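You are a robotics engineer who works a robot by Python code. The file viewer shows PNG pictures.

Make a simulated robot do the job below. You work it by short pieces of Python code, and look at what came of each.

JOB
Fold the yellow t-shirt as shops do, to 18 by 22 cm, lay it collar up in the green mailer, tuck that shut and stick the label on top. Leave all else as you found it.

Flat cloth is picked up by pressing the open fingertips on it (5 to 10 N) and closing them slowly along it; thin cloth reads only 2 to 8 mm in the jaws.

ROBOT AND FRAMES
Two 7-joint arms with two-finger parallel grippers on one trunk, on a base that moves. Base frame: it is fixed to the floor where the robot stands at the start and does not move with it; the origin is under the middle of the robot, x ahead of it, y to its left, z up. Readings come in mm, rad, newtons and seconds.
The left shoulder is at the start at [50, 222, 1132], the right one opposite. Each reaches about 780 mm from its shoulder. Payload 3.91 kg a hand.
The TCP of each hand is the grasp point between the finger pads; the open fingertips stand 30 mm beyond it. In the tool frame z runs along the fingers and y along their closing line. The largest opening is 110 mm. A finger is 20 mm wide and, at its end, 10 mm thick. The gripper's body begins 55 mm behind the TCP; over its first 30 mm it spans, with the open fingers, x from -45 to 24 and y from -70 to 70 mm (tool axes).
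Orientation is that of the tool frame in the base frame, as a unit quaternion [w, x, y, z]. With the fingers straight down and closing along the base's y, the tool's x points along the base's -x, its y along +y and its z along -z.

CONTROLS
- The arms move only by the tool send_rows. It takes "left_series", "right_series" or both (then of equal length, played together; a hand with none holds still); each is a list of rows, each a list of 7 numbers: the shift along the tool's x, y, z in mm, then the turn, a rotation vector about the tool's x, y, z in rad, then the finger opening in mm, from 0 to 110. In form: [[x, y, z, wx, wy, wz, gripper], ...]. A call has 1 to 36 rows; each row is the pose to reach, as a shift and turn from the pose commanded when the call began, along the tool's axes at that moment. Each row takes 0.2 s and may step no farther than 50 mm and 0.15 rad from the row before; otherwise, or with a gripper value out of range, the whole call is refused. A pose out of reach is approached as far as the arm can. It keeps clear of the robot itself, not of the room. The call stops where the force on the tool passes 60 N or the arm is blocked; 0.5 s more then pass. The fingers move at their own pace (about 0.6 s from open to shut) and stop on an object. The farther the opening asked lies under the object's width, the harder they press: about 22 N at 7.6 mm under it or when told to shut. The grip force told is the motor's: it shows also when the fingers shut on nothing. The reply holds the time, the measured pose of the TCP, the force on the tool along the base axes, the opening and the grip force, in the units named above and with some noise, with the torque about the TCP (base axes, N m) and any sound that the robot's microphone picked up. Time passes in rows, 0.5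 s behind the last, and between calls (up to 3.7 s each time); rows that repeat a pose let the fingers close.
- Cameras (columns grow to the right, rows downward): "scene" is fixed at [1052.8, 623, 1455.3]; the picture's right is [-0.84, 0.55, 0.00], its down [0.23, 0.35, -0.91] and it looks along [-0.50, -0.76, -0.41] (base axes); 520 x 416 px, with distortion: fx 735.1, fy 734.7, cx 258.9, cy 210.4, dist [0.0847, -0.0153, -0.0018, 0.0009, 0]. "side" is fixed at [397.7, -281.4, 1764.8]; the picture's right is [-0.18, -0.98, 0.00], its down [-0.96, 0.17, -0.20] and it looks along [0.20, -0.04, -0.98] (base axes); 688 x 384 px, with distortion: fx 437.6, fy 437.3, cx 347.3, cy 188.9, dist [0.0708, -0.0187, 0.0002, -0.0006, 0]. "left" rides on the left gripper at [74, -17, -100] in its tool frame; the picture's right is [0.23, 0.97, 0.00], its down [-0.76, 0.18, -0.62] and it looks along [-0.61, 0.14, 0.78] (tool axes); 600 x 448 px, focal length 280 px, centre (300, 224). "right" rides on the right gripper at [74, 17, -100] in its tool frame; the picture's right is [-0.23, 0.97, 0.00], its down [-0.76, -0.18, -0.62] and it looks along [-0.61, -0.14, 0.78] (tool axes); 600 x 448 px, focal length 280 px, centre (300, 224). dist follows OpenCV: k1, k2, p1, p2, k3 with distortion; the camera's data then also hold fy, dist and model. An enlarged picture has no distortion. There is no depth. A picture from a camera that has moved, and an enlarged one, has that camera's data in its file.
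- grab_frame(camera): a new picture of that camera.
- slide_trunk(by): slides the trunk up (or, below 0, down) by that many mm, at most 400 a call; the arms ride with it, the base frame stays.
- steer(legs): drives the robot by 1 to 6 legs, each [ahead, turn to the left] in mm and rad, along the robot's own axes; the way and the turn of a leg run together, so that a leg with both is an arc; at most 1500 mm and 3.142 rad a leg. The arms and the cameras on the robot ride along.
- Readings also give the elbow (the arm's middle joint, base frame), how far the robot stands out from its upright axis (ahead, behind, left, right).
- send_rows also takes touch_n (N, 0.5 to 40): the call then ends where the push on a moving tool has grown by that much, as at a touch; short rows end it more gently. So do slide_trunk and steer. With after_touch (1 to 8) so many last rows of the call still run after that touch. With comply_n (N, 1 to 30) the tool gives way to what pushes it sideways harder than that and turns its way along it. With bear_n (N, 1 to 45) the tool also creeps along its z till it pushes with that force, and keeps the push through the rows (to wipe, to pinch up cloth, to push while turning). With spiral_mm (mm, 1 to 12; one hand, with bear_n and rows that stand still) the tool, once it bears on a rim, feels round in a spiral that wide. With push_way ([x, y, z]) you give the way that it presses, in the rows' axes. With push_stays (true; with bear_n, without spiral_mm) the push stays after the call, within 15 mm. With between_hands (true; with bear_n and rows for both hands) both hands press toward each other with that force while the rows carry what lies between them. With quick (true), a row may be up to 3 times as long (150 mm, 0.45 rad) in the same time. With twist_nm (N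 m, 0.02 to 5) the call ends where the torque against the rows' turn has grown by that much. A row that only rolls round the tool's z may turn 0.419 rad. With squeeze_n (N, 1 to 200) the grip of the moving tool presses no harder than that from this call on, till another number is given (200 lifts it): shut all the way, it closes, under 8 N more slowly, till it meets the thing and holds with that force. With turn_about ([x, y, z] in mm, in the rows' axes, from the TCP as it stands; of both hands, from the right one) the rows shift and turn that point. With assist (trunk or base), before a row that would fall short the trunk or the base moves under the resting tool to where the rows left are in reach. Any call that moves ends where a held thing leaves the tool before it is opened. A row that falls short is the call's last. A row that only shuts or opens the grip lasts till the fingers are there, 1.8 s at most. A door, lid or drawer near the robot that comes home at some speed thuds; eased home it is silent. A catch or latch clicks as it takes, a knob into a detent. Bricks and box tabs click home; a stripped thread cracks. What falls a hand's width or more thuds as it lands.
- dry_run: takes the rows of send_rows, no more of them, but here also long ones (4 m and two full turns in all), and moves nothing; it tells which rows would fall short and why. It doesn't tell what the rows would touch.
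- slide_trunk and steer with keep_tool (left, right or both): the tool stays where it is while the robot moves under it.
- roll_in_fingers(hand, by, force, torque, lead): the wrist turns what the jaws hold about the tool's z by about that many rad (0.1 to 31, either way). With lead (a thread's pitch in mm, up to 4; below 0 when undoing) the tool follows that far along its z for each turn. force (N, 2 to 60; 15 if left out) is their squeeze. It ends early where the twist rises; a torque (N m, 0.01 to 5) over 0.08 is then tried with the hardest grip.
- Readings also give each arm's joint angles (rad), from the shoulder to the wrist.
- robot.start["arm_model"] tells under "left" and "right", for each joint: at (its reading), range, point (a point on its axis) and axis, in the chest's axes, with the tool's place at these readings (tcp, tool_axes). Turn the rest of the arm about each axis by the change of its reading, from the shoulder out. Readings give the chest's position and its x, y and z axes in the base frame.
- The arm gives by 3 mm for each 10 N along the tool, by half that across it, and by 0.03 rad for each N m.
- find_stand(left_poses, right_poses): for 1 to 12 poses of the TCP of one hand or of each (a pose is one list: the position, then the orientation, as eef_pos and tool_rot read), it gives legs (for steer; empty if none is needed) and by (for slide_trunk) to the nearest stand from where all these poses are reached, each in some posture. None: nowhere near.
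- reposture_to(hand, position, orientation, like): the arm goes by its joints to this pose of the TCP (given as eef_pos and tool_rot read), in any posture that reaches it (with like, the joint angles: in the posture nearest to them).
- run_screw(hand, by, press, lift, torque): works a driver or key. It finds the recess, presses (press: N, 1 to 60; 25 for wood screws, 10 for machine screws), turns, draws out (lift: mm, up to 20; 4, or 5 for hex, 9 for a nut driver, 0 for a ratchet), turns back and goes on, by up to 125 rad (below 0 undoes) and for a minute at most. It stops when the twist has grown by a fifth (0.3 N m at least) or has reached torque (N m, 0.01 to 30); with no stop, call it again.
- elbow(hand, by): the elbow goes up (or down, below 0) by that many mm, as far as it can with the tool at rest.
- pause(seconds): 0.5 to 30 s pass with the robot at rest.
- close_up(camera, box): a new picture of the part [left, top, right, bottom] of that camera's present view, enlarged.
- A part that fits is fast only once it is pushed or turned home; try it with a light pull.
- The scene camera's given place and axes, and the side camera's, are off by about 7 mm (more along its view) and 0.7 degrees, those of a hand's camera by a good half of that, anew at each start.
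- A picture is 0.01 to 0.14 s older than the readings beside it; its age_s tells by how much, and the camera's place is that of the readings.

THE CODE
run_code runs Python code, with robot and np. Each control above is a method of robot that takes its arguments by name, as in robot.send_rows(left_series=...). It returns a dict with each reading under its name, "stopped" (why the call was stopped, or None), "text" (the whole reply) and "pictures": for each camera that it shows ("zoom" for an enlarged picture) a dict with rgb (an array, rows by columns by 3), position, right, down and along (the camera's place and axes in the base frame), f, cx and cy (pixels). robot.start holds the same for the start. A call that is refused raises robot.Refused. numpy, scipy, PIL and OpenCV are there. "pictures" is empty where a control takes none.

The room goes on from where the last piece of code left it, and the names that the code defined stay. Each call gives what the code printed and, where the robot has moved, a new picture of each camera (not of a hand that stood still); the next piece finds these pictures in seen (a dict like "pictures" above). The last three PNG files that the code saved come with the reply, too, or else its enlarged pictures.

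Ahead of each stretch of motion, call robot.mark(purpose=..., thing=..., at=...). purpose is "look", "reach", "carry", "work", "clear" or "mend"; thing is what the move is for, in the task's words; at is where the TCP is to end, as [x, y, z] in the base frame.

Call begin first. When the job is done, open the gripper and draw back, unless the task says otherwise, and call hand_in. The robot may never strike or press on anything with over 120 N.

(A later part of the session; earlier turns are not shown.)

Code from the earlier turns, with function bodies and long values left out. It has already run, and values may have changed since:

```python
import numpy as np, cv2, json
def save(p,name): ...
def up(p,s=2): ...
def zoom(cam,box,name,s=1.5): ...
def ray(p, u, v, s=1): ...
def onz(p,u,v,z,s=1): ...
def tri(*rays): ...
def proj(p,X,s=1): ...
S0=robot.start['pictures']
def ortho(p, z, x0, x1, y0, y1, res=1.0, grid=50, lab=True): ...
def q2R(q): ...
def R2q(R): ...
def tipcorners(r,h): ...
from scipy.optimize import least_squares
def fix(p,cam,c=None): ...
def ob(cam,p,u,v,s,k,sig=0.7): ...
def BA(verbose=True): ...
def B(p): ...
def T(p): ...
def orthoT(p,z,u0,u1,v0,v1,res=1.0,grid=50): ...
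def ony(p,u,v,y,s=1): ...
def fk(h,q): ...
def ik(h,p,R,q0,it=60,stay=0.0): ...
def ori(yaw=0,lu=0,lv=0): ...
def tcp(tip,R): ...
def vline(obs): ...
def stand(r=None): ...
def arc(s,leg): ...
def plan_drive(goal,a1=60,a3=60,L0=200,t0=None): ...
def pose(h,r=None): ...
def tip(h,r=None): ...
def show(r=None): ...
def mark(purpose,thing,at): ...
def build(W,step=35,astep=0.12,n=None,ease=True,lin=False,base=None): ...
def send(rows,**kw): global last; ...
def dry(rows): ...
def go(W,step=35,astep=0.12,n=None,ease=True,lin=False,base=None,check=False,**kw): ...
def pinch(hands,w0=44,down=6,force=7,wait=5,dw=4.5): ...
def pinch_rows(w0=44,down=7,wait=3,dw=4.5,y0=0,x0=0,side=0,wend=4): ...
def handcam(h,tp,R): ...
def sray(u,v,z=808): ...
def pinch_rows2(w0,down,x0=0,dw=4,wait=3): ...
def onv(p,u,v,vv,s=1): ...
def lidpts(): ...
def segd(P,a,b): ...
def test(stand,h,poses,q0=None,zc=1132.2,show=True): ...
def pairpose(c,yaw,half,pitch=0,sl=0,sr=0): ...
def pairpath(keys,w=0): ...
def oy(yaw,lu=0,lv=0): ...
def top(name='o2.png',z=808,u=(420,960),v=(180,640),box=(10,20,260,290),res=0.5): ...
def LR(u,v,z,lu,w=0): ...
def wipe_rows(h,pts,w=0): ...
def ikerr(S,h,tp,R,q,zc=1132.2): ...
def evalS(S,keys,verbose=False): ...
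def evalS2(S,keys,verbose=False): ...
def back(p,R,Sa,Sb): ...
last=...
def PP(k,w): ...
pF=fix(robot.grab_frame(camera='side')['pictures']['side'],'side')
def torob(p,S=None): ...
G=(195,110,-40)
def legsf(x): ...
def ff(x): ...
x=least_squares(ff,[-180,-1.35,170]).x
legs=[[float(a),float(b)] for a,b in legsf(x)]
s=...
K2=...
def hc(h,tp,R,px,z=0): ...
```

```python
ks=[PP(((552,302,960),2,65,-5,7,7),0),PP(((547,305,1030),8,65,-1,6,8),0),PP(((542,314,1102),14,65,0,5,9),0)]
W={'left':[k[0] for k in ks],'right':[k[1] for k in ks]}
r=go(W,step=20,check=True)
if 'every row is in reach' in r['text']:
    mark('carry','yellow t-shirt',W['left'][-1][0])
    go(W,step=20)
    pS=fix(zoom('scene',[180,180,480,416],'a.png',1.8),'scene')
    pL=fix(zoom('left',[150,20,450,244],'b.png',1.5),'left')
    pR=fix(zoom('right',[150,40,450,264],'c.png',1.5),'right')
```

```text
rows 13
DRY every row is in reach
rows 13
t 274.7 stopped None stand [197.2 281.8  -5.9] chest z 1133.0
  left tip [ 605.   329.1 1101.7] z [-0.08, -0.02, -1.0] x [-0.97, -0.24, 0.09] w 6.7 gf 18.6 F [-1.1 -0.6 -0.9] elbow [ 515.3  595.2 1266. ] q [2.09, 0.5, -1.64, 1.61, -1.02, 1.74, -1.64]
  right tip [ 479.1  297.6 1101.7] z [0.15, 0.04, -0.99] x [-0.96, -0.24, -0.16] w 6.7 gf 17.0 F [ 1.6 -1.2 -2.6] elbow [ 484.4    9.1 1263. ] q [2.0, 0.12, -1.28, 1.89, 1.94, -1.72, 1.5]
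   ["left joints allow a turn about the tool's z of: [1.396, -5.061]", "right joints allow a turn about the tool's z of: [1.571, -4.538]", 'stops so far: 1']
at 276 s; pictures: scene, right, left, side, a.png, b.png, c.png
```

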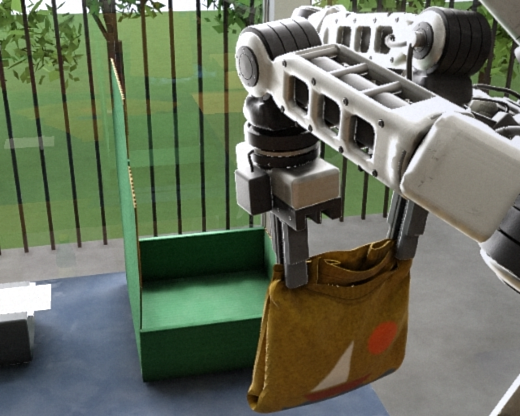

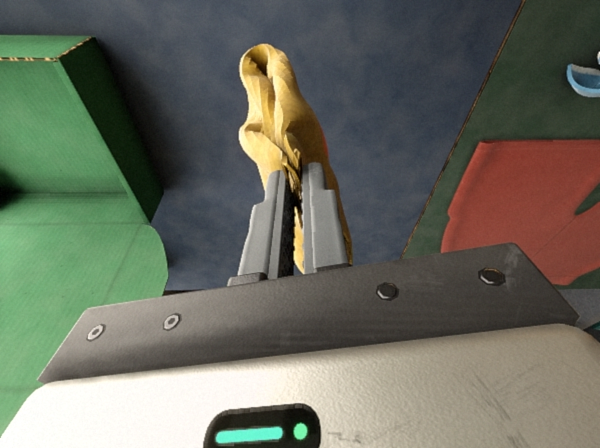

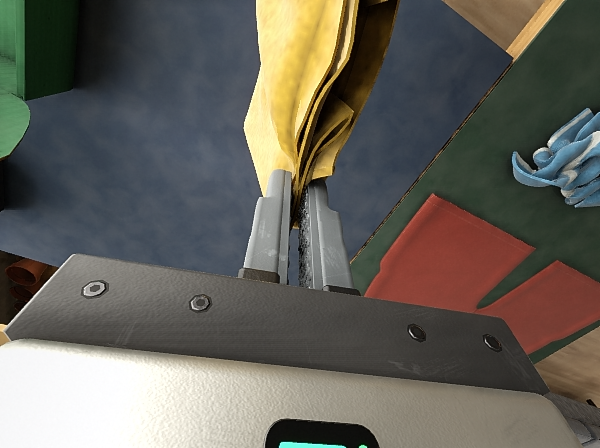

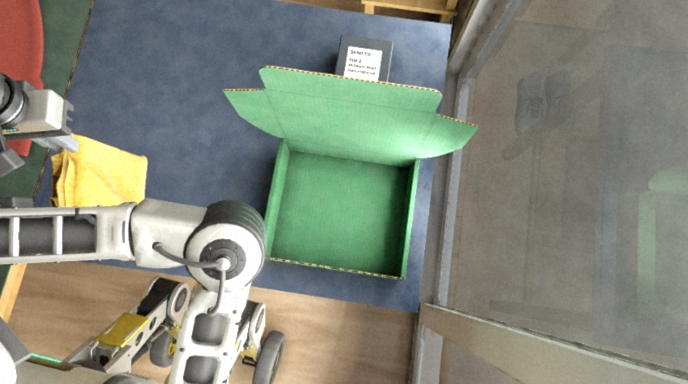

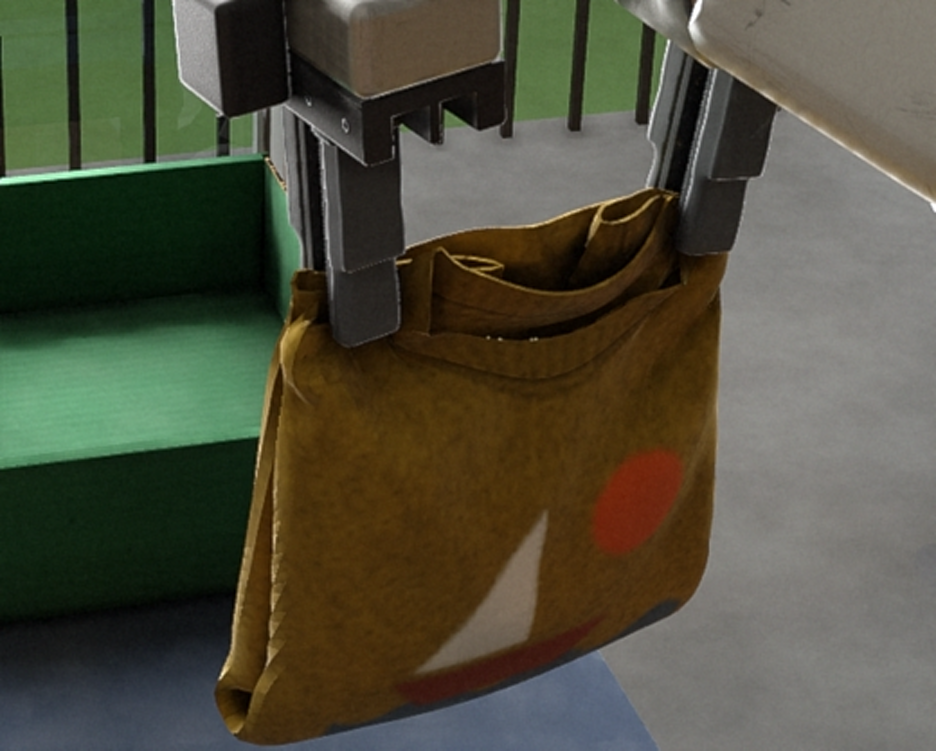

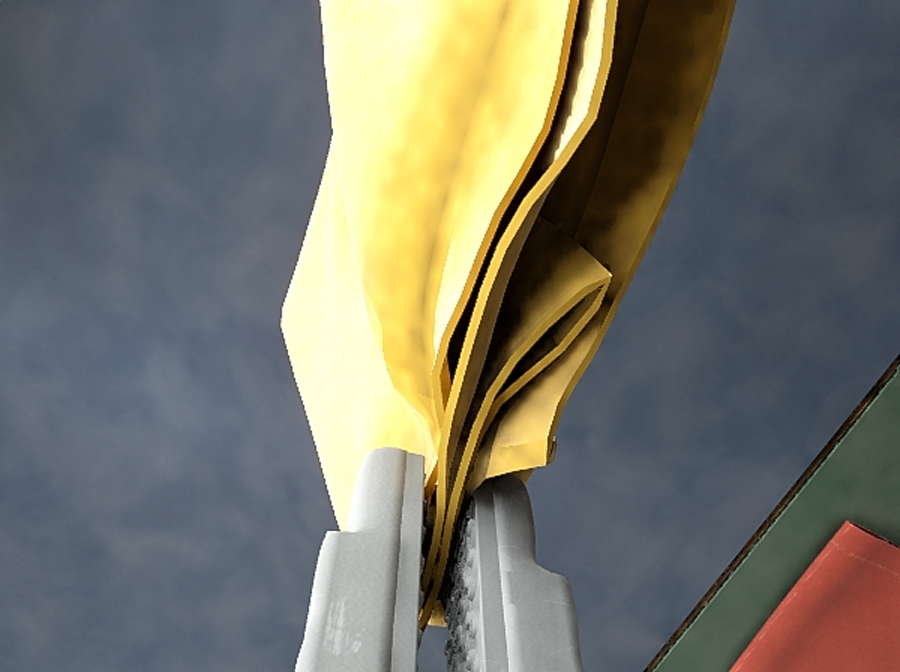

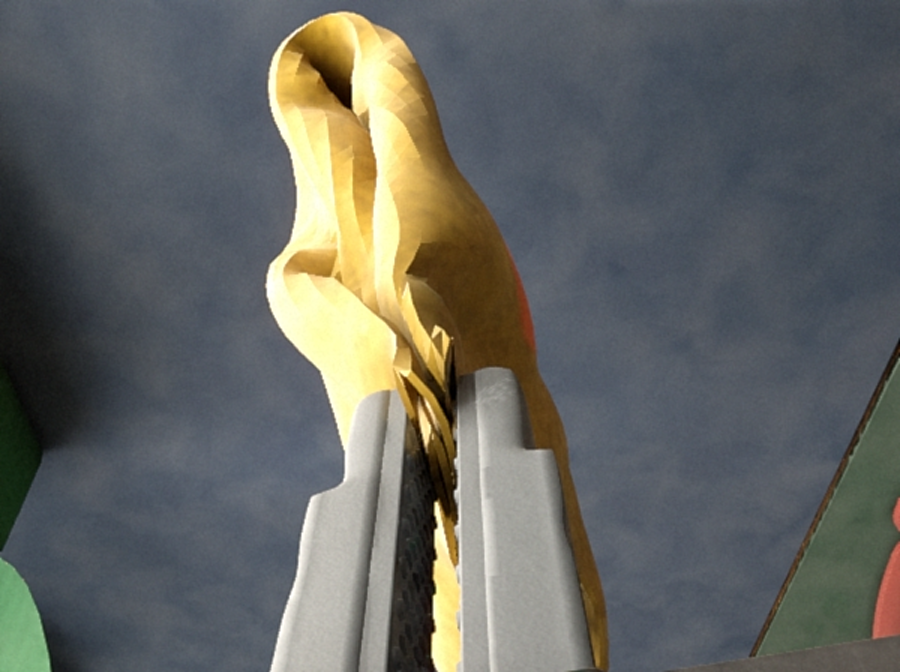

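```python
tl,tr=tip('left'),tip('right');ax=(tl-tr);ax[2]=0;ax/=np.linalg.norm(ax);nn=np.array([-ax[1],ax[0],0]);c0=(tl+tr)/2
for px in [(250,742),(222,700),(692,600),(480,680),(715,450),(272,450),(440,250),(680,285),(300,272),(640,192)]:
    o,d=ray(pS,*px,1.8);o=T(o);d=T(d);X=o+d*((c0-o)@nn)/(d@nn);print(px,round((X-c0)@ax),round(X[2]-c0[2]))
mark('carry','yellow t-shirt',(560,-75,1100))
last=robot.steer(legs=legs);show()
```

```text
(250, 742) 99 -150
(222, 700) 110 -129
(692, 600) -85 -155
(480, 680) 8 -158
(715, 450) -88 -92
(272, 450) 92 -39
(440, 250) 32 17
(680, 285) -66 -20
(300, 272) 83 22
(640, 192) -45 20
t 282.5 stopped None stand [190.7 109.3 -39.4] chest z 1133.0
  left tip [ 564.   -76.5 1101.1] z [-0.08, 0.03, -1.0] x [-0.94, 0.33, 0.09] w 6.7 gf 18.0 F [-1.4  0.7  0.2] elbow [ 636.3  194.8 1266. ] q [2.09, 0.5, -1.64, 1.61, -1.02, 1.74, -1.64]
  right tip [ 441.7  -32.8 1101.5] z [0.15, -0.05, -0.99] x [-0.93, 0.33, -0.16] w 6.5 gf 16.7 F [ 0.9  0.  -2.5] elbow [ 287.7 -276.4 1263. ] q [2.0, 0.12, -1.28, 1.89, 1.94, -1.72, 1.51]
   ['stops so far: 1']
at 283 s; pictures: scene, right, left, side
```

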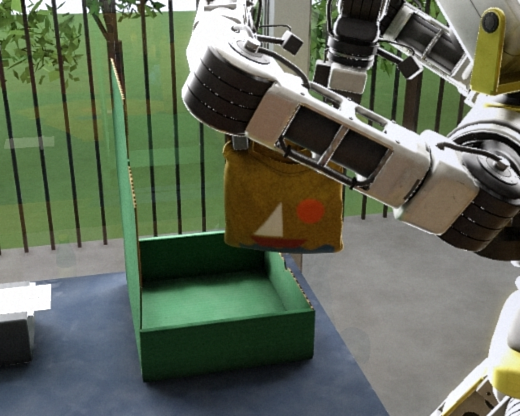

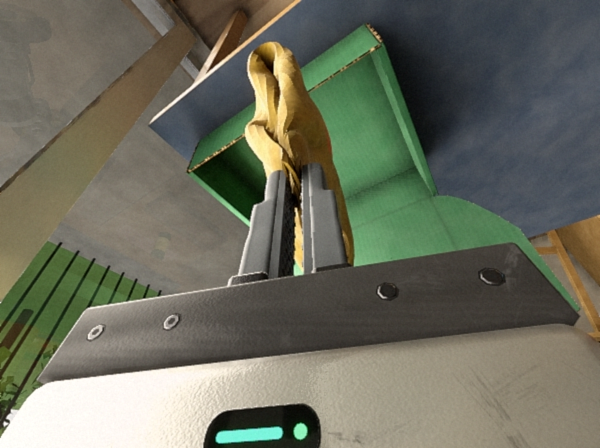

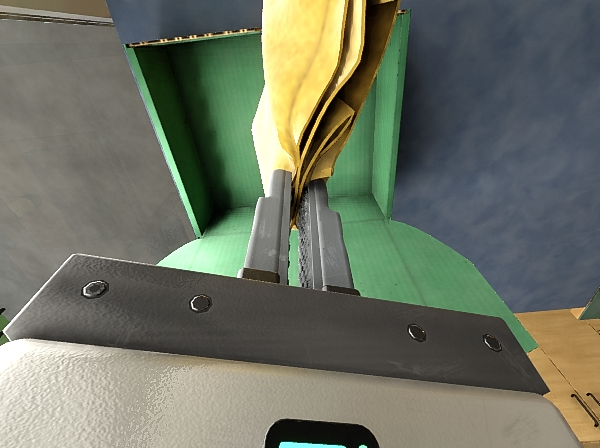

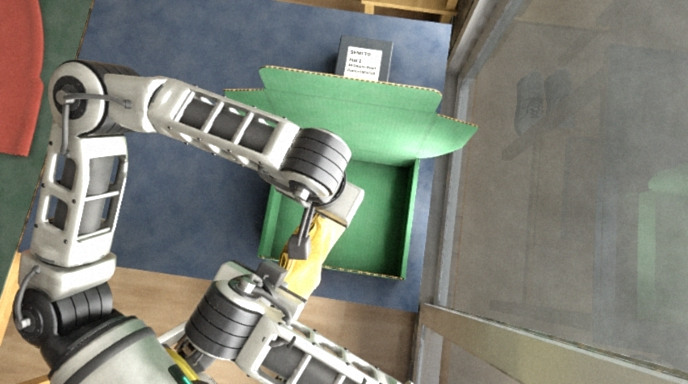

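```python
pS=fix(zoom('scene',[200,120,370,270],'a.png',1.8),'scene')
pR=fix(robot.grab_frame(camera='right')['pictures']['right'],'right')
tl,tr=tip('left'),tip('right');ax=(tl-tr);ax[2]=0;ax/=np.linalg.norm(ax);nn=np.array([-ax[1],ax[0],0]);c0=(tl+tr)/2
pS1=fix(robot.grab_frame(camera='scene')['pictures']['scene'],'scene')
X,e=tri(ray(pS1,341,250,1),ray(pR,264,42,1));X=T(X);print(X,e,(X-c0)@ax,(X-c0)@nn,X[2]-c0[2])
for px in [(226,245),(341,251),(283,252),(224,180),(343,200)]:
  for off in (0,10):
    o,d=ray(pS1,*px,1);o=T(o);d=T(d);X=o+d*((c0+off*nn-o)@nn)/(d@nn);print(px,off,round((X-c0)@ax),round(X[2]-c0[2]))
K2=[((560,-20,1090),-8,65,0,2,12),((600,-5,1020),0,65,2,-1,15),((602,-10,972),0,65,5,-1,15),((602,-80,945),0,65,12,-1,15),((602,-140,890),0,65,18,-1,15),((602,-170,850),0,65,22,-1,15)]
evalS2(stand(),K2,True)
```

```text
[410.5 -42.7 928.5] [0.4, 0.4] -91.04311809612192 -19.79803170637663 -172.78656631938884
(226, 245) 0 90 -164
(226, 245) 10 89 -159
(341, 251) 0 -90 -164
(341, 251) 10 -90 -159
(283, 252) 0 0 -171
(283, 252) 10 -1 -166
(224, 180) 0 92 -54
(224, 180) 10 90 -50
(343, 200) 0 -89 -78
(343, 200) 10 -89 -74
(560, -20, 1090) L 0 [1.98, 0.7, -1.53, 1.67, -1.19, 1.84, -1.56] [ 653.  246. 1228.] [ 632.  -30. 1310.] 81 R 0 [2.02, 0.01, -1.38, 1.73, 1.85, -1.6, 1.22] [ 304. -251. 1266.]
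(600, -5, 1020) L 0 [1.89, 0.81, -1.63, 1.75, -1.34, 1.73, -1.51] [ 660.  273. 1199.] [ 661.  -13. 1240.] 33 R 0 [1.87, -0.01, -1.5, 1.73, 1.66, -1.44, 1.09] [ 323. -256. 1221.]
(602, -10, 972) L 0 [1.81, 0.78, -1.7, 1.74, -1.41, 1.67, -1.5] [ 664.  260. 1184.] [ 663.  -29. 1191.] 26 R 0 [1.77, 0.03, -1.57, 1.78, 1.57, -1.33, 1.1] [ 322. -270. 1190.]
(602, -80, 945) L 0 [1.75, 0.45, -1.76, 1.38, -1.4, 1.71, -1.54] [ 652.  163. 1178.] [ 663. -125. 1160.] 26 R 0 [1.67, 0.28, -1.61, 1.81, 1.6, -1.21, 0.88] [ 274. -326. 1160.]
(602, -140, 890) L 0 [1.62, 0.12, -1.82, 0.91, -1.43, 1.72, -1.69] [ 610.   73. 1142.] [ 663. -208. 1099.] 26 R 0 [1.53, 0.44, -1.66, 1.74, 1.63, -1.08, 0.62] [ 234. -354. 1120.]
(602, -170, 850) L 0 [1.47, -0.23, -1.89, 0.26, -1.48, 1.75, -1.98] [ 534.    3. 1097.] [ 663. -252. 1054.] 28 R 0 [1.44, 0.49, -1.67, 1.63, 1.69, -1.01, 0.43] [ 218. -360. 1095.]
at 283 s; pictures: a.png
```

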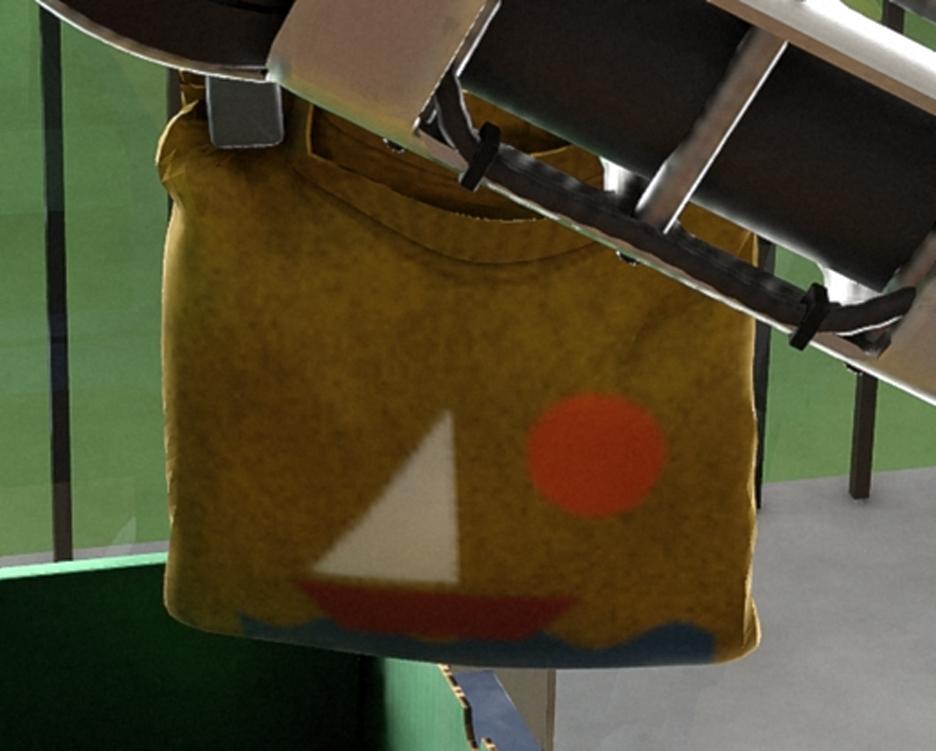

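```python
ks=[PP(((565,-18,1092),-7,65,2,2,12),0),PP(((598,4,1050),0,65,5,-1,15),0),PP(((600,12,980),0,65,8,-1,15),0)]
W={'left':[k[0] for k in ks],'right':[k[1] for k in ks]}
r=go(W,step=16,check=True)
if 'every row is in reach' in r['text']:
    mark('carry','yellow t-shirt',W['left'][-1][0])
    go(W,step=16)
    pR=fix(zoom('right',[120,0,480,270],'c.png',1.5),'right')
    pS=fix(zoom('scene',[110,170,350,400],'a.png',1.8),'scene')
```

```text
rows 16
DRY every row is in reach
rows 16
t 286.1 stopped None stand [191.  108.9 -39.3] chest z 1132.3
  left tip [665.2  12.  979.9] z [0.02, 0.14, -0.99] x [-1.0, 0.0, -0.02] w 6.7 gf 18.3 F [-1.3 -0.3  0.8] elbow [ 662.4  269.3 1209. ] q [1.94, 0.79, -1.84, 1.79, -1.32, 1.66, -1.5]
  right tip [535.5  11.9 980.2] z [0.26, 0.13, -0.96] x [-0.97, 0.04, -0.26] w 6.5 gf 15.9 F [ 0.2 -0.9 -2.4] elbow [ 331.5 -265.5 1174. ] q [1.7, 0.0, -1.49, 1.79, 1.54, -1.38, 1.14]
   ["left joints allow a turn about the tool's z of: [1.396, -4.712]", "right joints allow a turn about the tool's z of: [1.92, -4.014]", 'stops so far: 1']
at 286 s; pictures: scene, right, left, side, c.png, a.png
```

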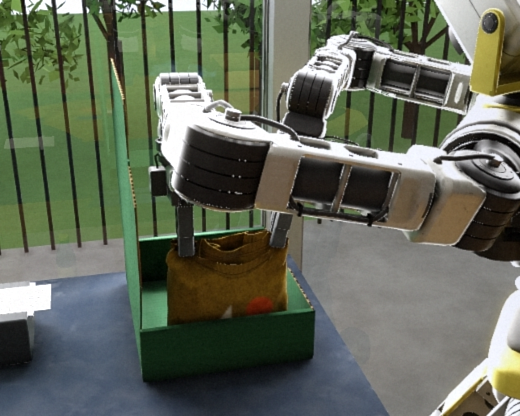

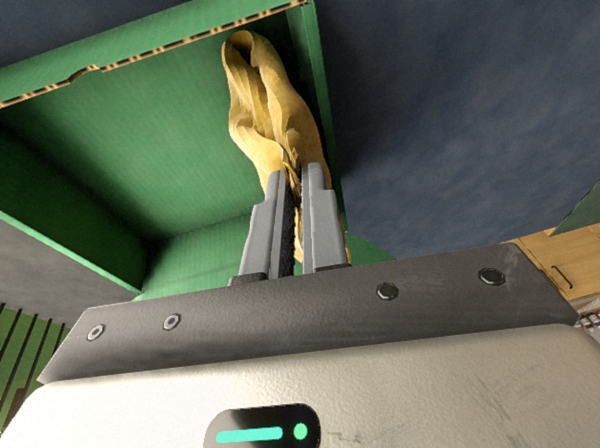

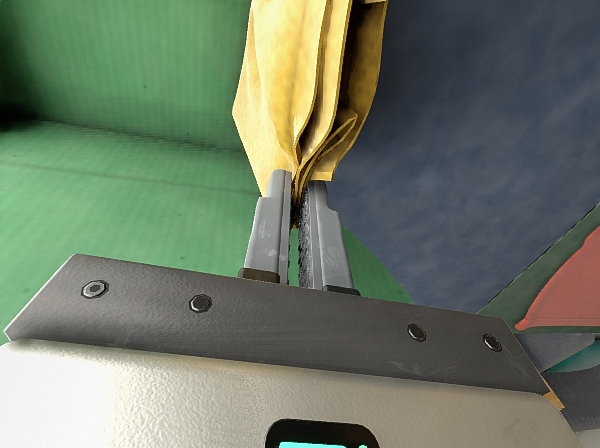

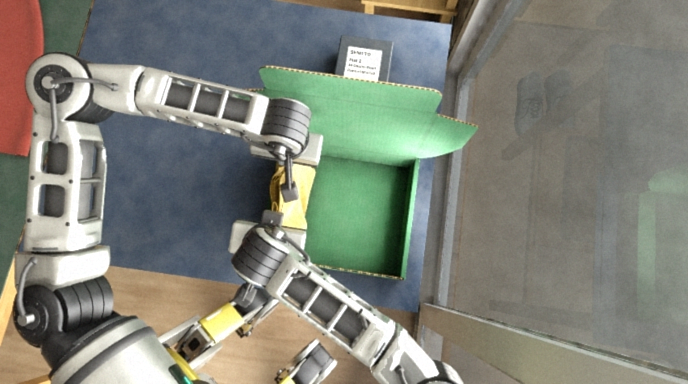

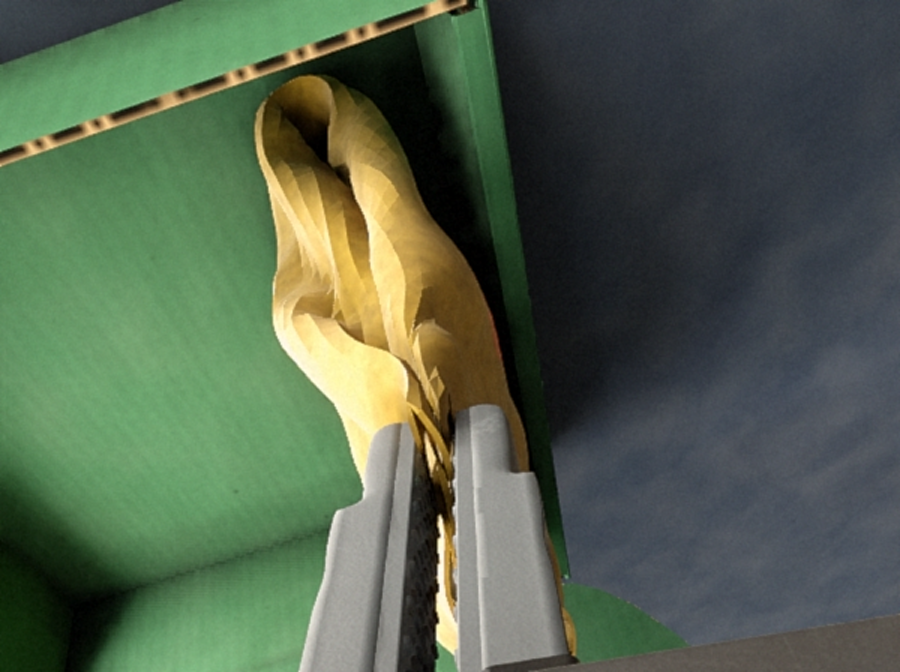

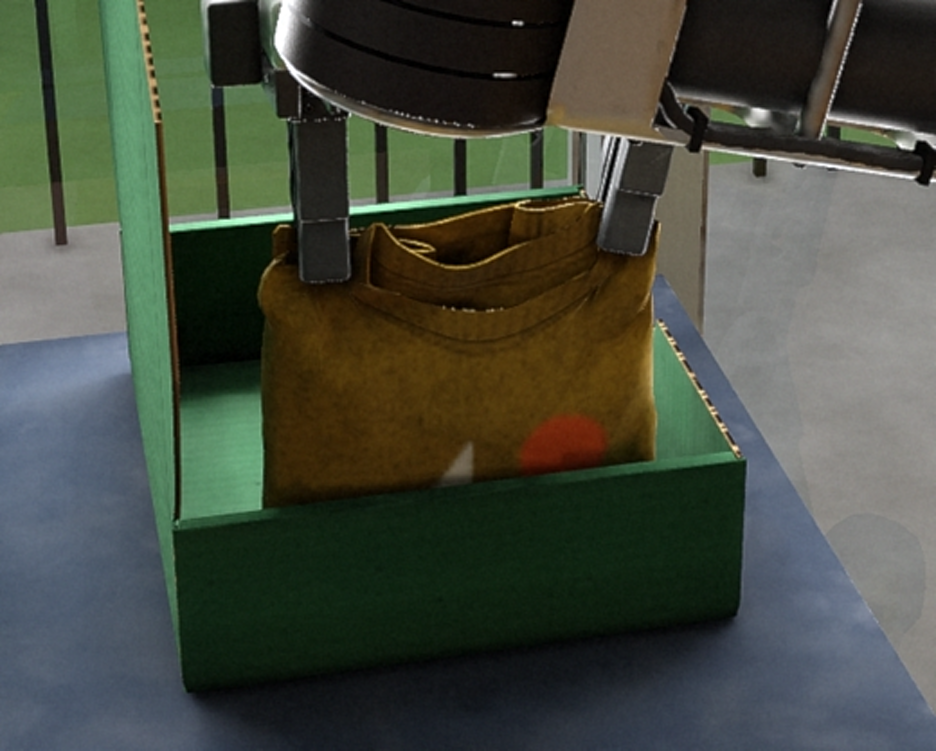

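```python
for px in [(305,76),(256,125),(370,100),(410,165)]: print(px,[T(onz(pR,*px,z,1.5)).round().tolist() for z in(805,815,830)])
ks=[PP(((600,2,974),0,65,9,-1,15),0),PP(((600,-40,962),0,65,12,-1,15),0),PP(((600,-95,930),0,65,16,-1,15),0),PP(((600,-140,885),0,65,20,-1,15),0),PP(((600,-163,846),0,65,22,-1,15),0)]
W={'left':[k[0] for k in ks],'right':[k[1] for k in ks]}
r=go(W,step=16,check=True)
```

```text
(305, 76) [[514.0, 2.0, 805.0], [511.0, 2.0, 815.0], [507.0, 3.0, 830.0]]
(256, 125) [[523.0, -21.0, 805.0], [520.0, -19.0, 815.0], [515.0, -17.0, 830.0]]
(370, 100) [[528.0, 21.0, 805.0], [524.0, 21.0, 815.0], [519.0, 20.0, 830.0]]
(410, 165) [[553.0, 29.0, 805.0], [549.0, 28.0, 815.0], [542.0, 27.0, 830.0]]
rows 17
DRY every row is in reach
at 286 s; pictures: scene, side
```

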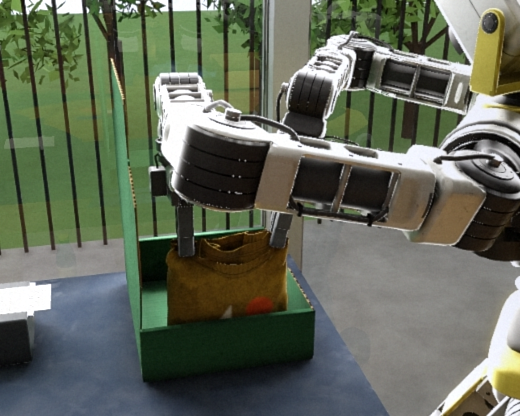

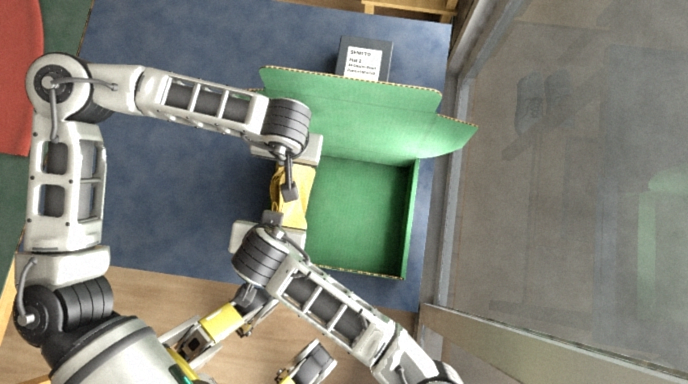

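```python
mark('carry','yellow t-shirt',W['left'][-1][0])
go(W,step=16)
pR=fix(zoom('right',[120,0,600,360],'c.png',1.5),'right')
pL=fix(zoom('left',[120,0,600,360],'b.png',1.5),'left')
top('a.png',z=830,u=(440,790),v=(-300,110),box=(240,120,450,300),res=0.42)
```

```text
rows 17
t 290.1 stopped None stand [191.  108.9 -39.3] chest z 1132.3
  left tip [ 665.  -163.4  846.7] z [0.02, 0.38, -0.93] x [-1.0, 0.0, -0.02] w 6.7 gf 18.4 F [-1.2  1.2  1.4] elbow [ 562.4   19.1 1108. ] q [1.52, -0.13, -1.96, 0.48, -1.38, 1.71, -1.85]
  right tip [ 534.8 -163.5  846.3] z [0.26, 0.36, -0.9] x [-0.97, 0.1, -0.24] w 6.5 gf 16.9 F [ 1.7 -1.3 -2.4] elbow [ 214.1 -357.8 1068. ] q [1.33, 0.5, -1.54, 1.66, 1.58, -1.1, 0.46]
   ["left joints allow a turn about the tool's z of: [1.047, -4.887]", "right joints allow a turn about the tool's z of: [2.443, -3.316]", 'stops so far: 1']
at 290 s; pictures: scene, right, left, side, c.png, b.png, a.png
```

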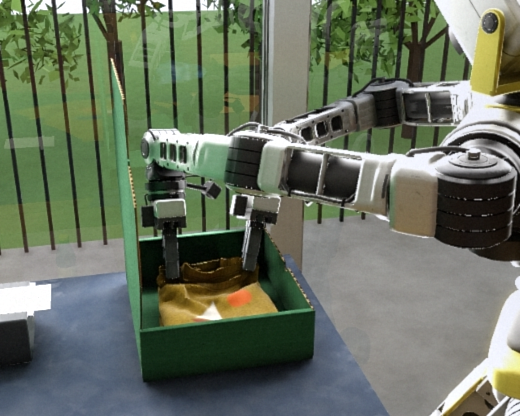

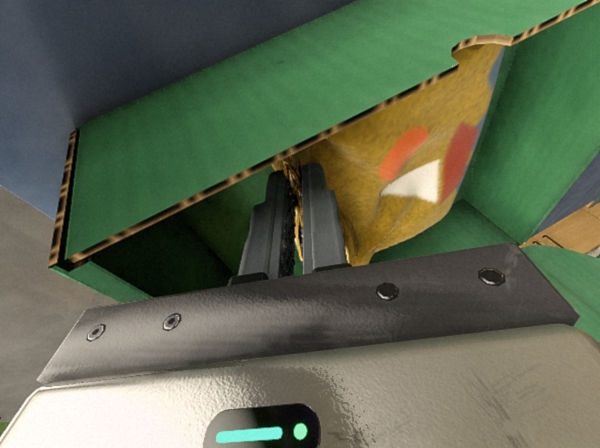

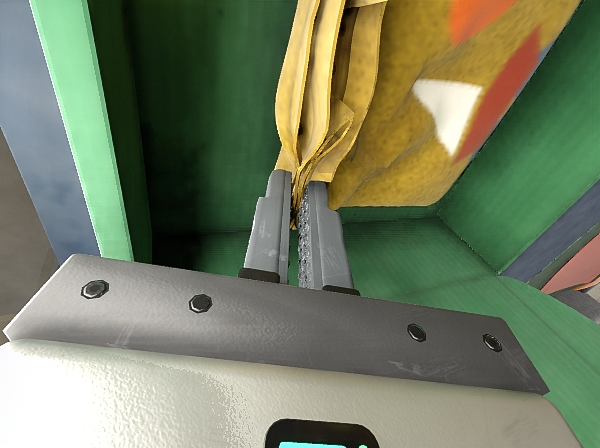

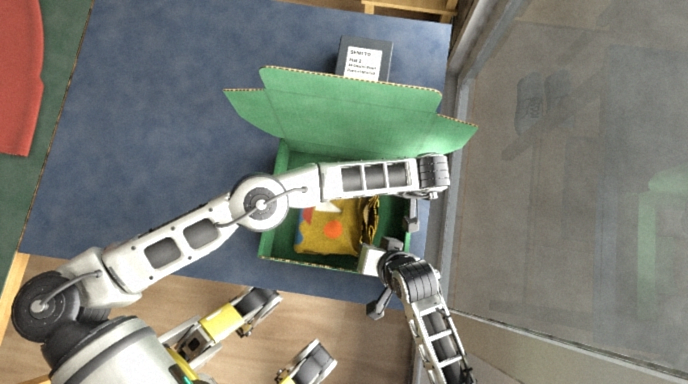

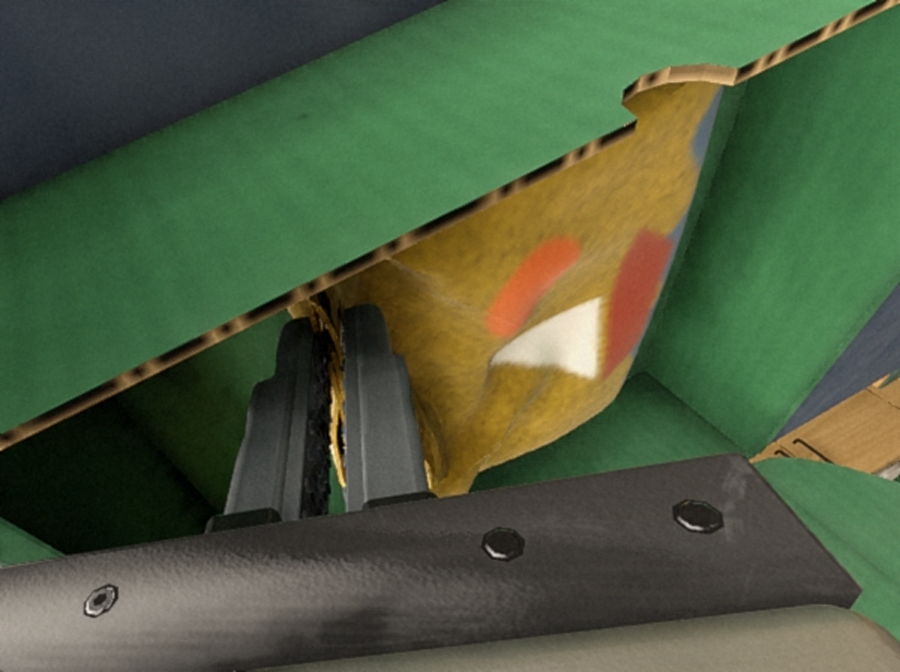

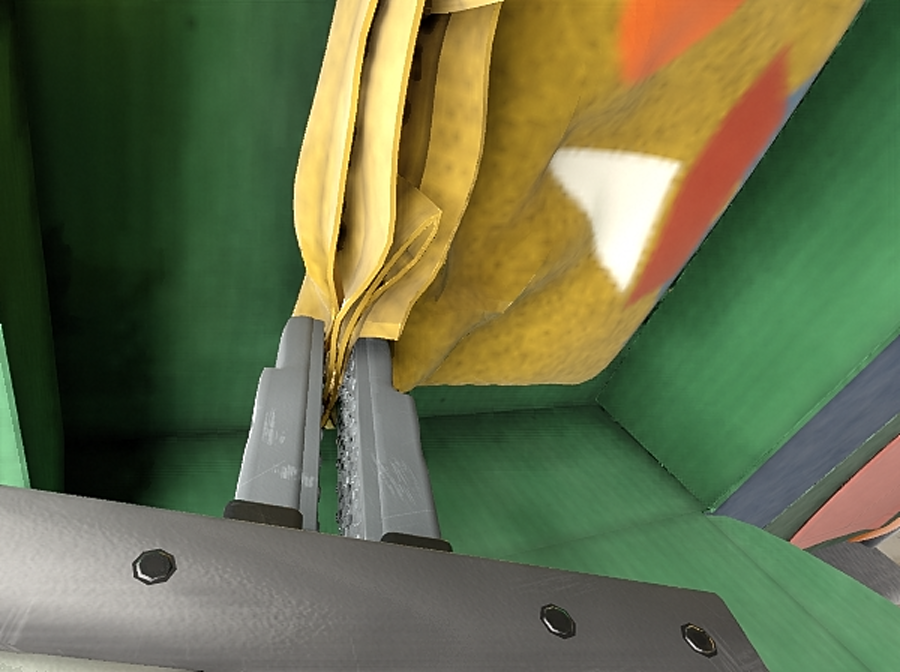

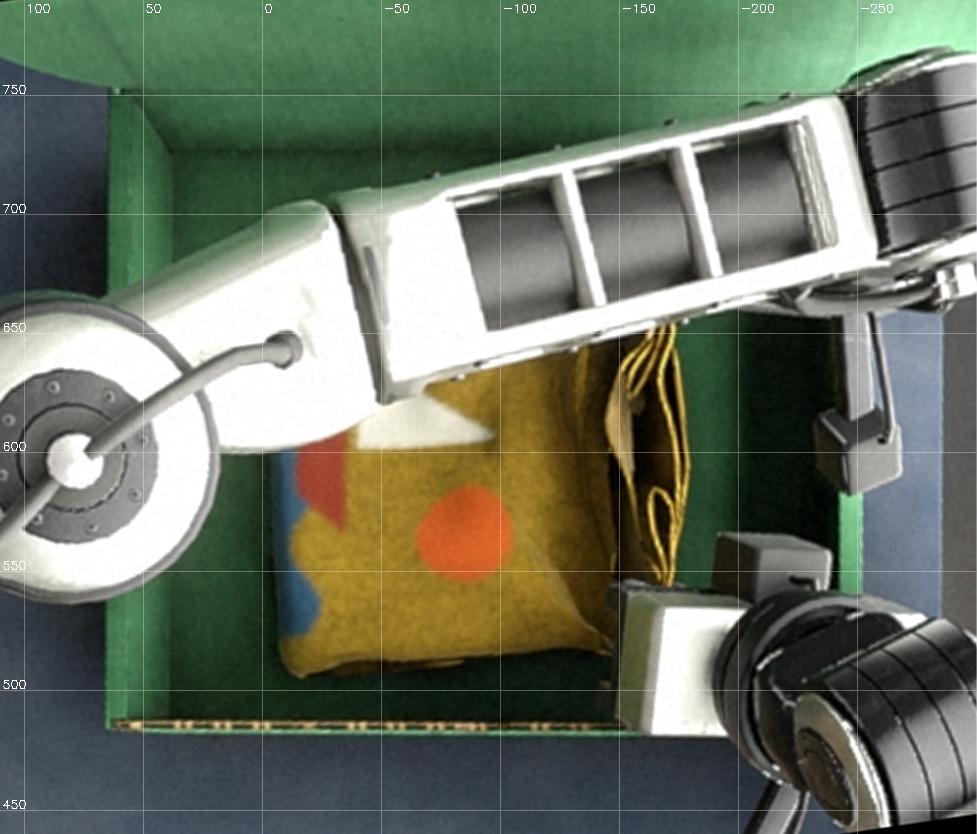

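```python
ks=[PP(((600,-167,845),0,65,22,-1,15),16),PP(((600,-172,845),0,65,22,-1,15),34),PP(((600,-186,878),0,65,20,-1,15),36),PP(((600,-185,915),0,65,14,-1,15),36)]
W={'left':[k[0] for k in ks]+[((640,-60,950),ori(0,-3,0),30),((625,40,960),ori(0,-5,5),20)],'right':[k[1] for k in ks]+[((505,-188,935),ori(0,-15,-10),36),((480,-190,945),ori(0,-15,-8),36)]}
r=go(W,step=22,check=True)
if 'every row is in reach' in r['text']:
    mark('clear','yellow t-shirt',(625,40,960))
    go(W,step=22)
    pS=fix(zoom('scene',[120,220,330,380],'c.png',1.8),'scene')
    pR=fix(zoom('right',[120,0,600,360],'b.png',1.5),'right')
    top('a.png',z=828,u=(440,790),v=(-300,110),box=(240,120,450,300),res=0.42)
```

```text
rows 17
DRY every row is in reach
rows 17
t 294.2 stopped None stand [191.  108.9 -39.3] chest z 1132.8
  left tip [625.5  40.3 959.5] z [0.08, -0.09, -0.99] x [-1.0, -0.01, -0.08] w 20.6 gf 0.0 F [-0.5 -0.6 -0.4] elbow [ 651.2  344.8 1193. ] q [1.98, 1.05, -1.87, 2.19, -1.48, 1.44, -1.34]
  right tip [ 480.1 -188.9  944.6] z [0.26, 0.14, -0.96] x [-0.97, 0.04, -0.25] w 34.6 gf 0.1 F [ 2.3 -0.5 -1.6] elbow [ 182.7 -377.1 1140. ] q [1.59, 0.64, -1.52, 1.98, 1.57, -1.33, 0.68]
   ["left joints allow a turn about the tool's z of: [1.571, -4.363]", "right joints allow a turn about the tool's z of: [2.269, -3.665]", 'stops so far: 1']
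at 294 s; pictures: scene, right, left, side, c.png, b.png, a.png
```

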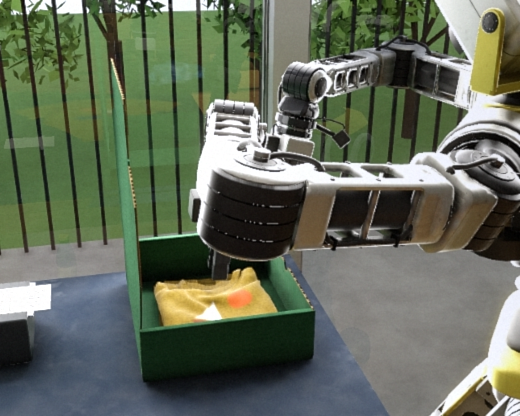

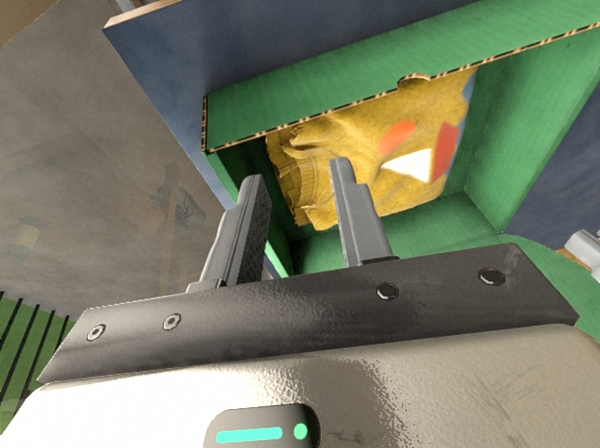

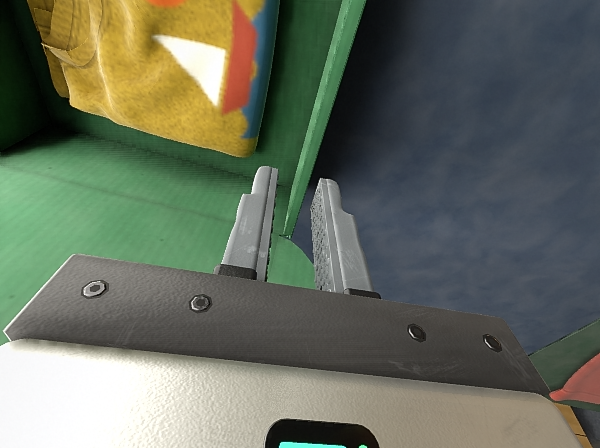

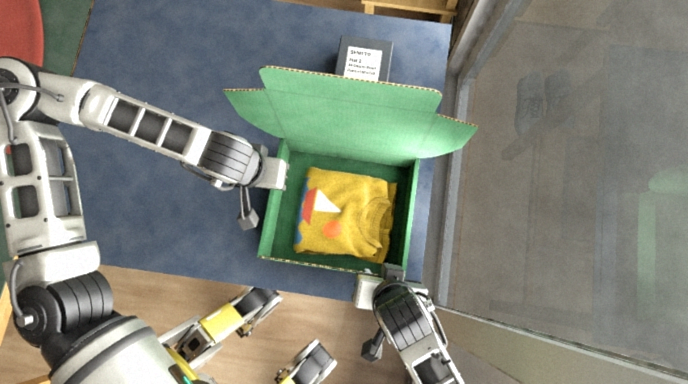

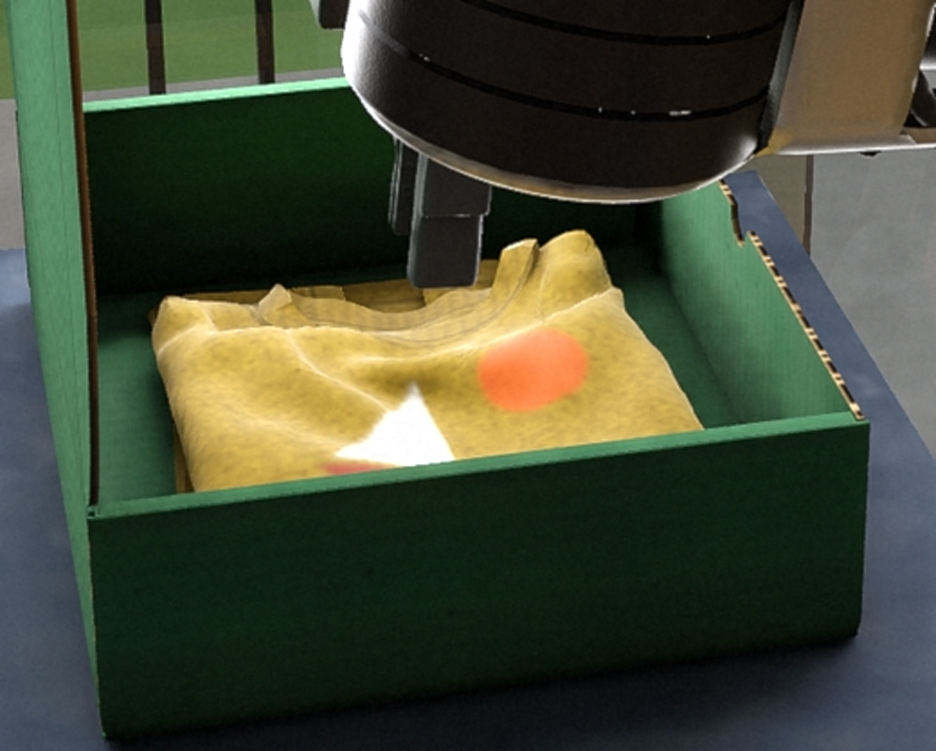

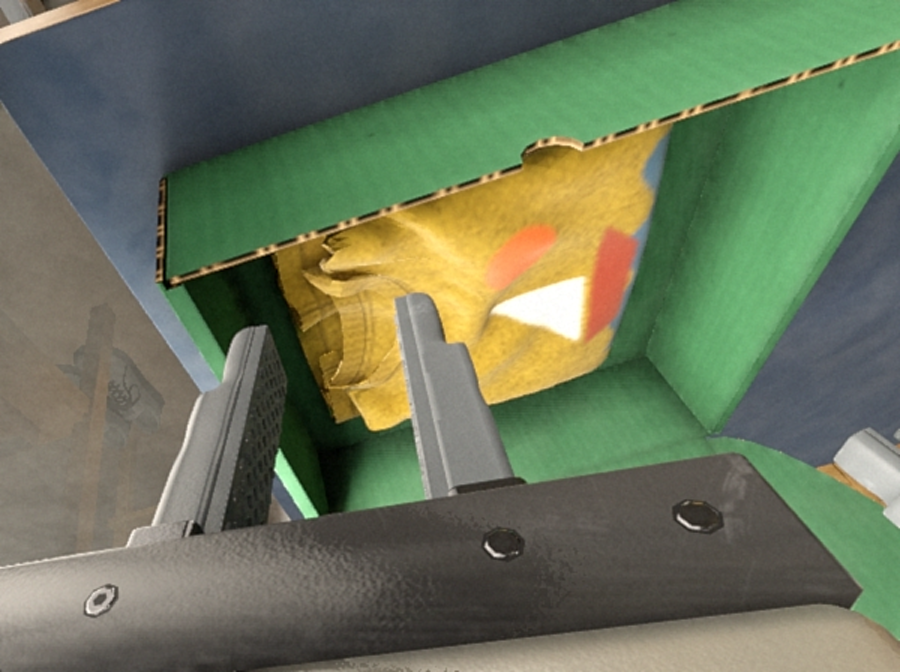

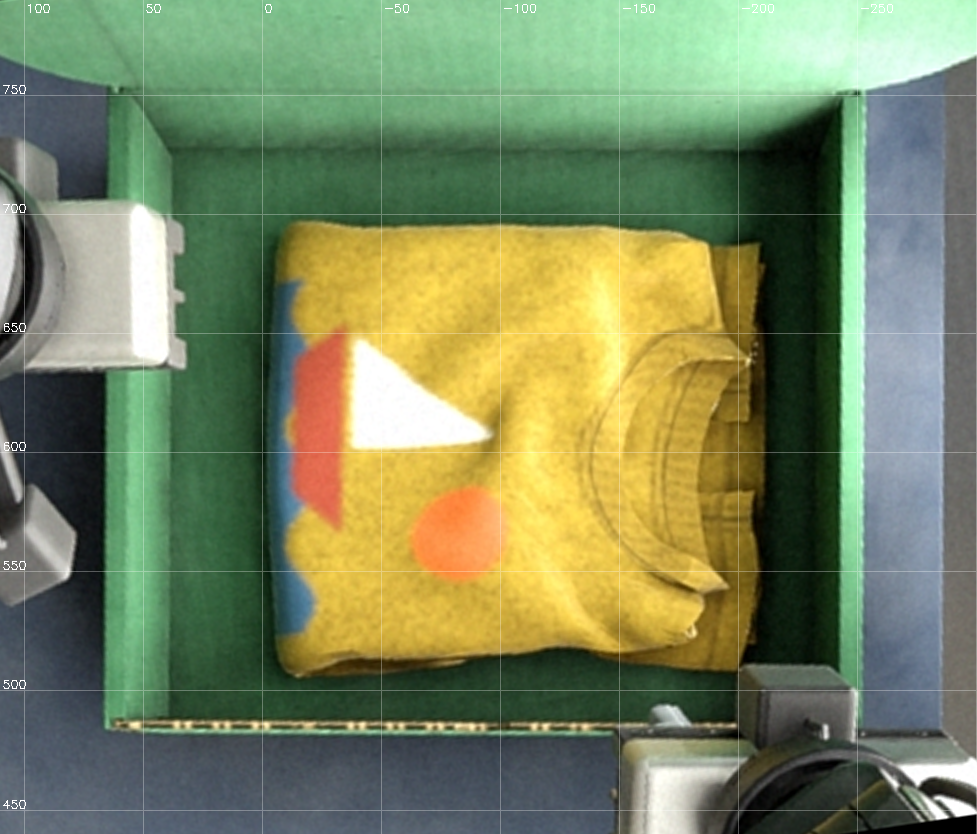

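```python
Rw=ori(0,0,-8)
W={'left':[((606,-25,915),ori(0,-1,-4),6),((600,-47,850),Rw,0),((600,-47,828),Rw,0)]}
r=go(W,step=24,check=True)
if 'every row is in reach' in r['text']:
    mark('reach','yellow t-shirt',(600,-47,828))
    go(W,step=24)
    d0=np.array([0,0,-11.]);dd=np.array([3,36,0.])
    rows,pw=wipe_rows('left',[d0*0.6,d0,d0,d0,d0,d0]+[d0+dd*f for f in(0.08,0.25,0.45,0.65,0.85,1)])
    mark('work','yellow t-shirt',(603,-11,811))
    send({'left_series':rows},bear_n=5,push_way=pw)
    pS=fix(zoom('scene',[120,220,330,380],'c.png',1.8),'scene')
    pR=fix(zoom('right',[220,110,400,260],'b.png',1.5),'right')
    top('a.png',z=828,u=(440,790),v=(-300,110),box=(240,120,450,300),res=0.42)
```

```text
rows 10
DRY every row is in reach
rows 10
t 296.6 stopped None stand [191.  108.9 -39.3] chest z 1128.3
  left tip [599.7 -46.7 828.4] z [0.0, 0.14, -0.99] x [-1.0, 0.0, -0.0] w 0.0 gf 16.3 F [-0.2  1.3  1.4] elbow [ 663.9  182.1 1154. ] q [1.7, 0.52, -2.01, 1.75, -1.48, 1.32, -1.26]
  right tip [ 480.3 -189.   945. ] z [0.26, 0.14, -0.96] x [-0.97, 0.04, -0.25] w 34.6 gf 0.0 F [ 1.9 -1.  -1.4] elbow [ 182.7 -377.1 1137. ] q [1.6, 0.64, -1.52, 1.97, 1.58, -1.34, 0.68]
   ["left joints allow a turn about the tool's z of: [1.745, -4.363]", 'stops so far: 1']
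t 299.3 stopped None stand [195.4 113.  -39.5] chest z 1128.4
  left tip [602.8 -12.3 811.6] z [0.01, 0.14, -0.99] x [-1.0, -0.0, -0.01] w 0.0 gf 15.8 F [-1. -3.  4.] elbow [ 670.2  212.8 1147. ] q [1.68, 0.62, -2.05, 1.86, -1.56, 1.28, -1.25]
  right tip [ 479.9 -188.9  944.5] z [0.25, 0.14, -0.96] x [-0.97, 0.04, -0.25] w 34.6 gf 0.0 F [ 2.  -1.1 -1.4] elbow [ 182.7 -377.1 1137. ] q [1.6, 0.64, -1.52, 1.97, 1.58, -1.34, 0.68]
   ["left joints allow a turn about the tool's z of: [1.745, -4.189]", 'stops so far: 1']
at 299 s; pictures: scene, left, side, c.png, b.png, a.png
```

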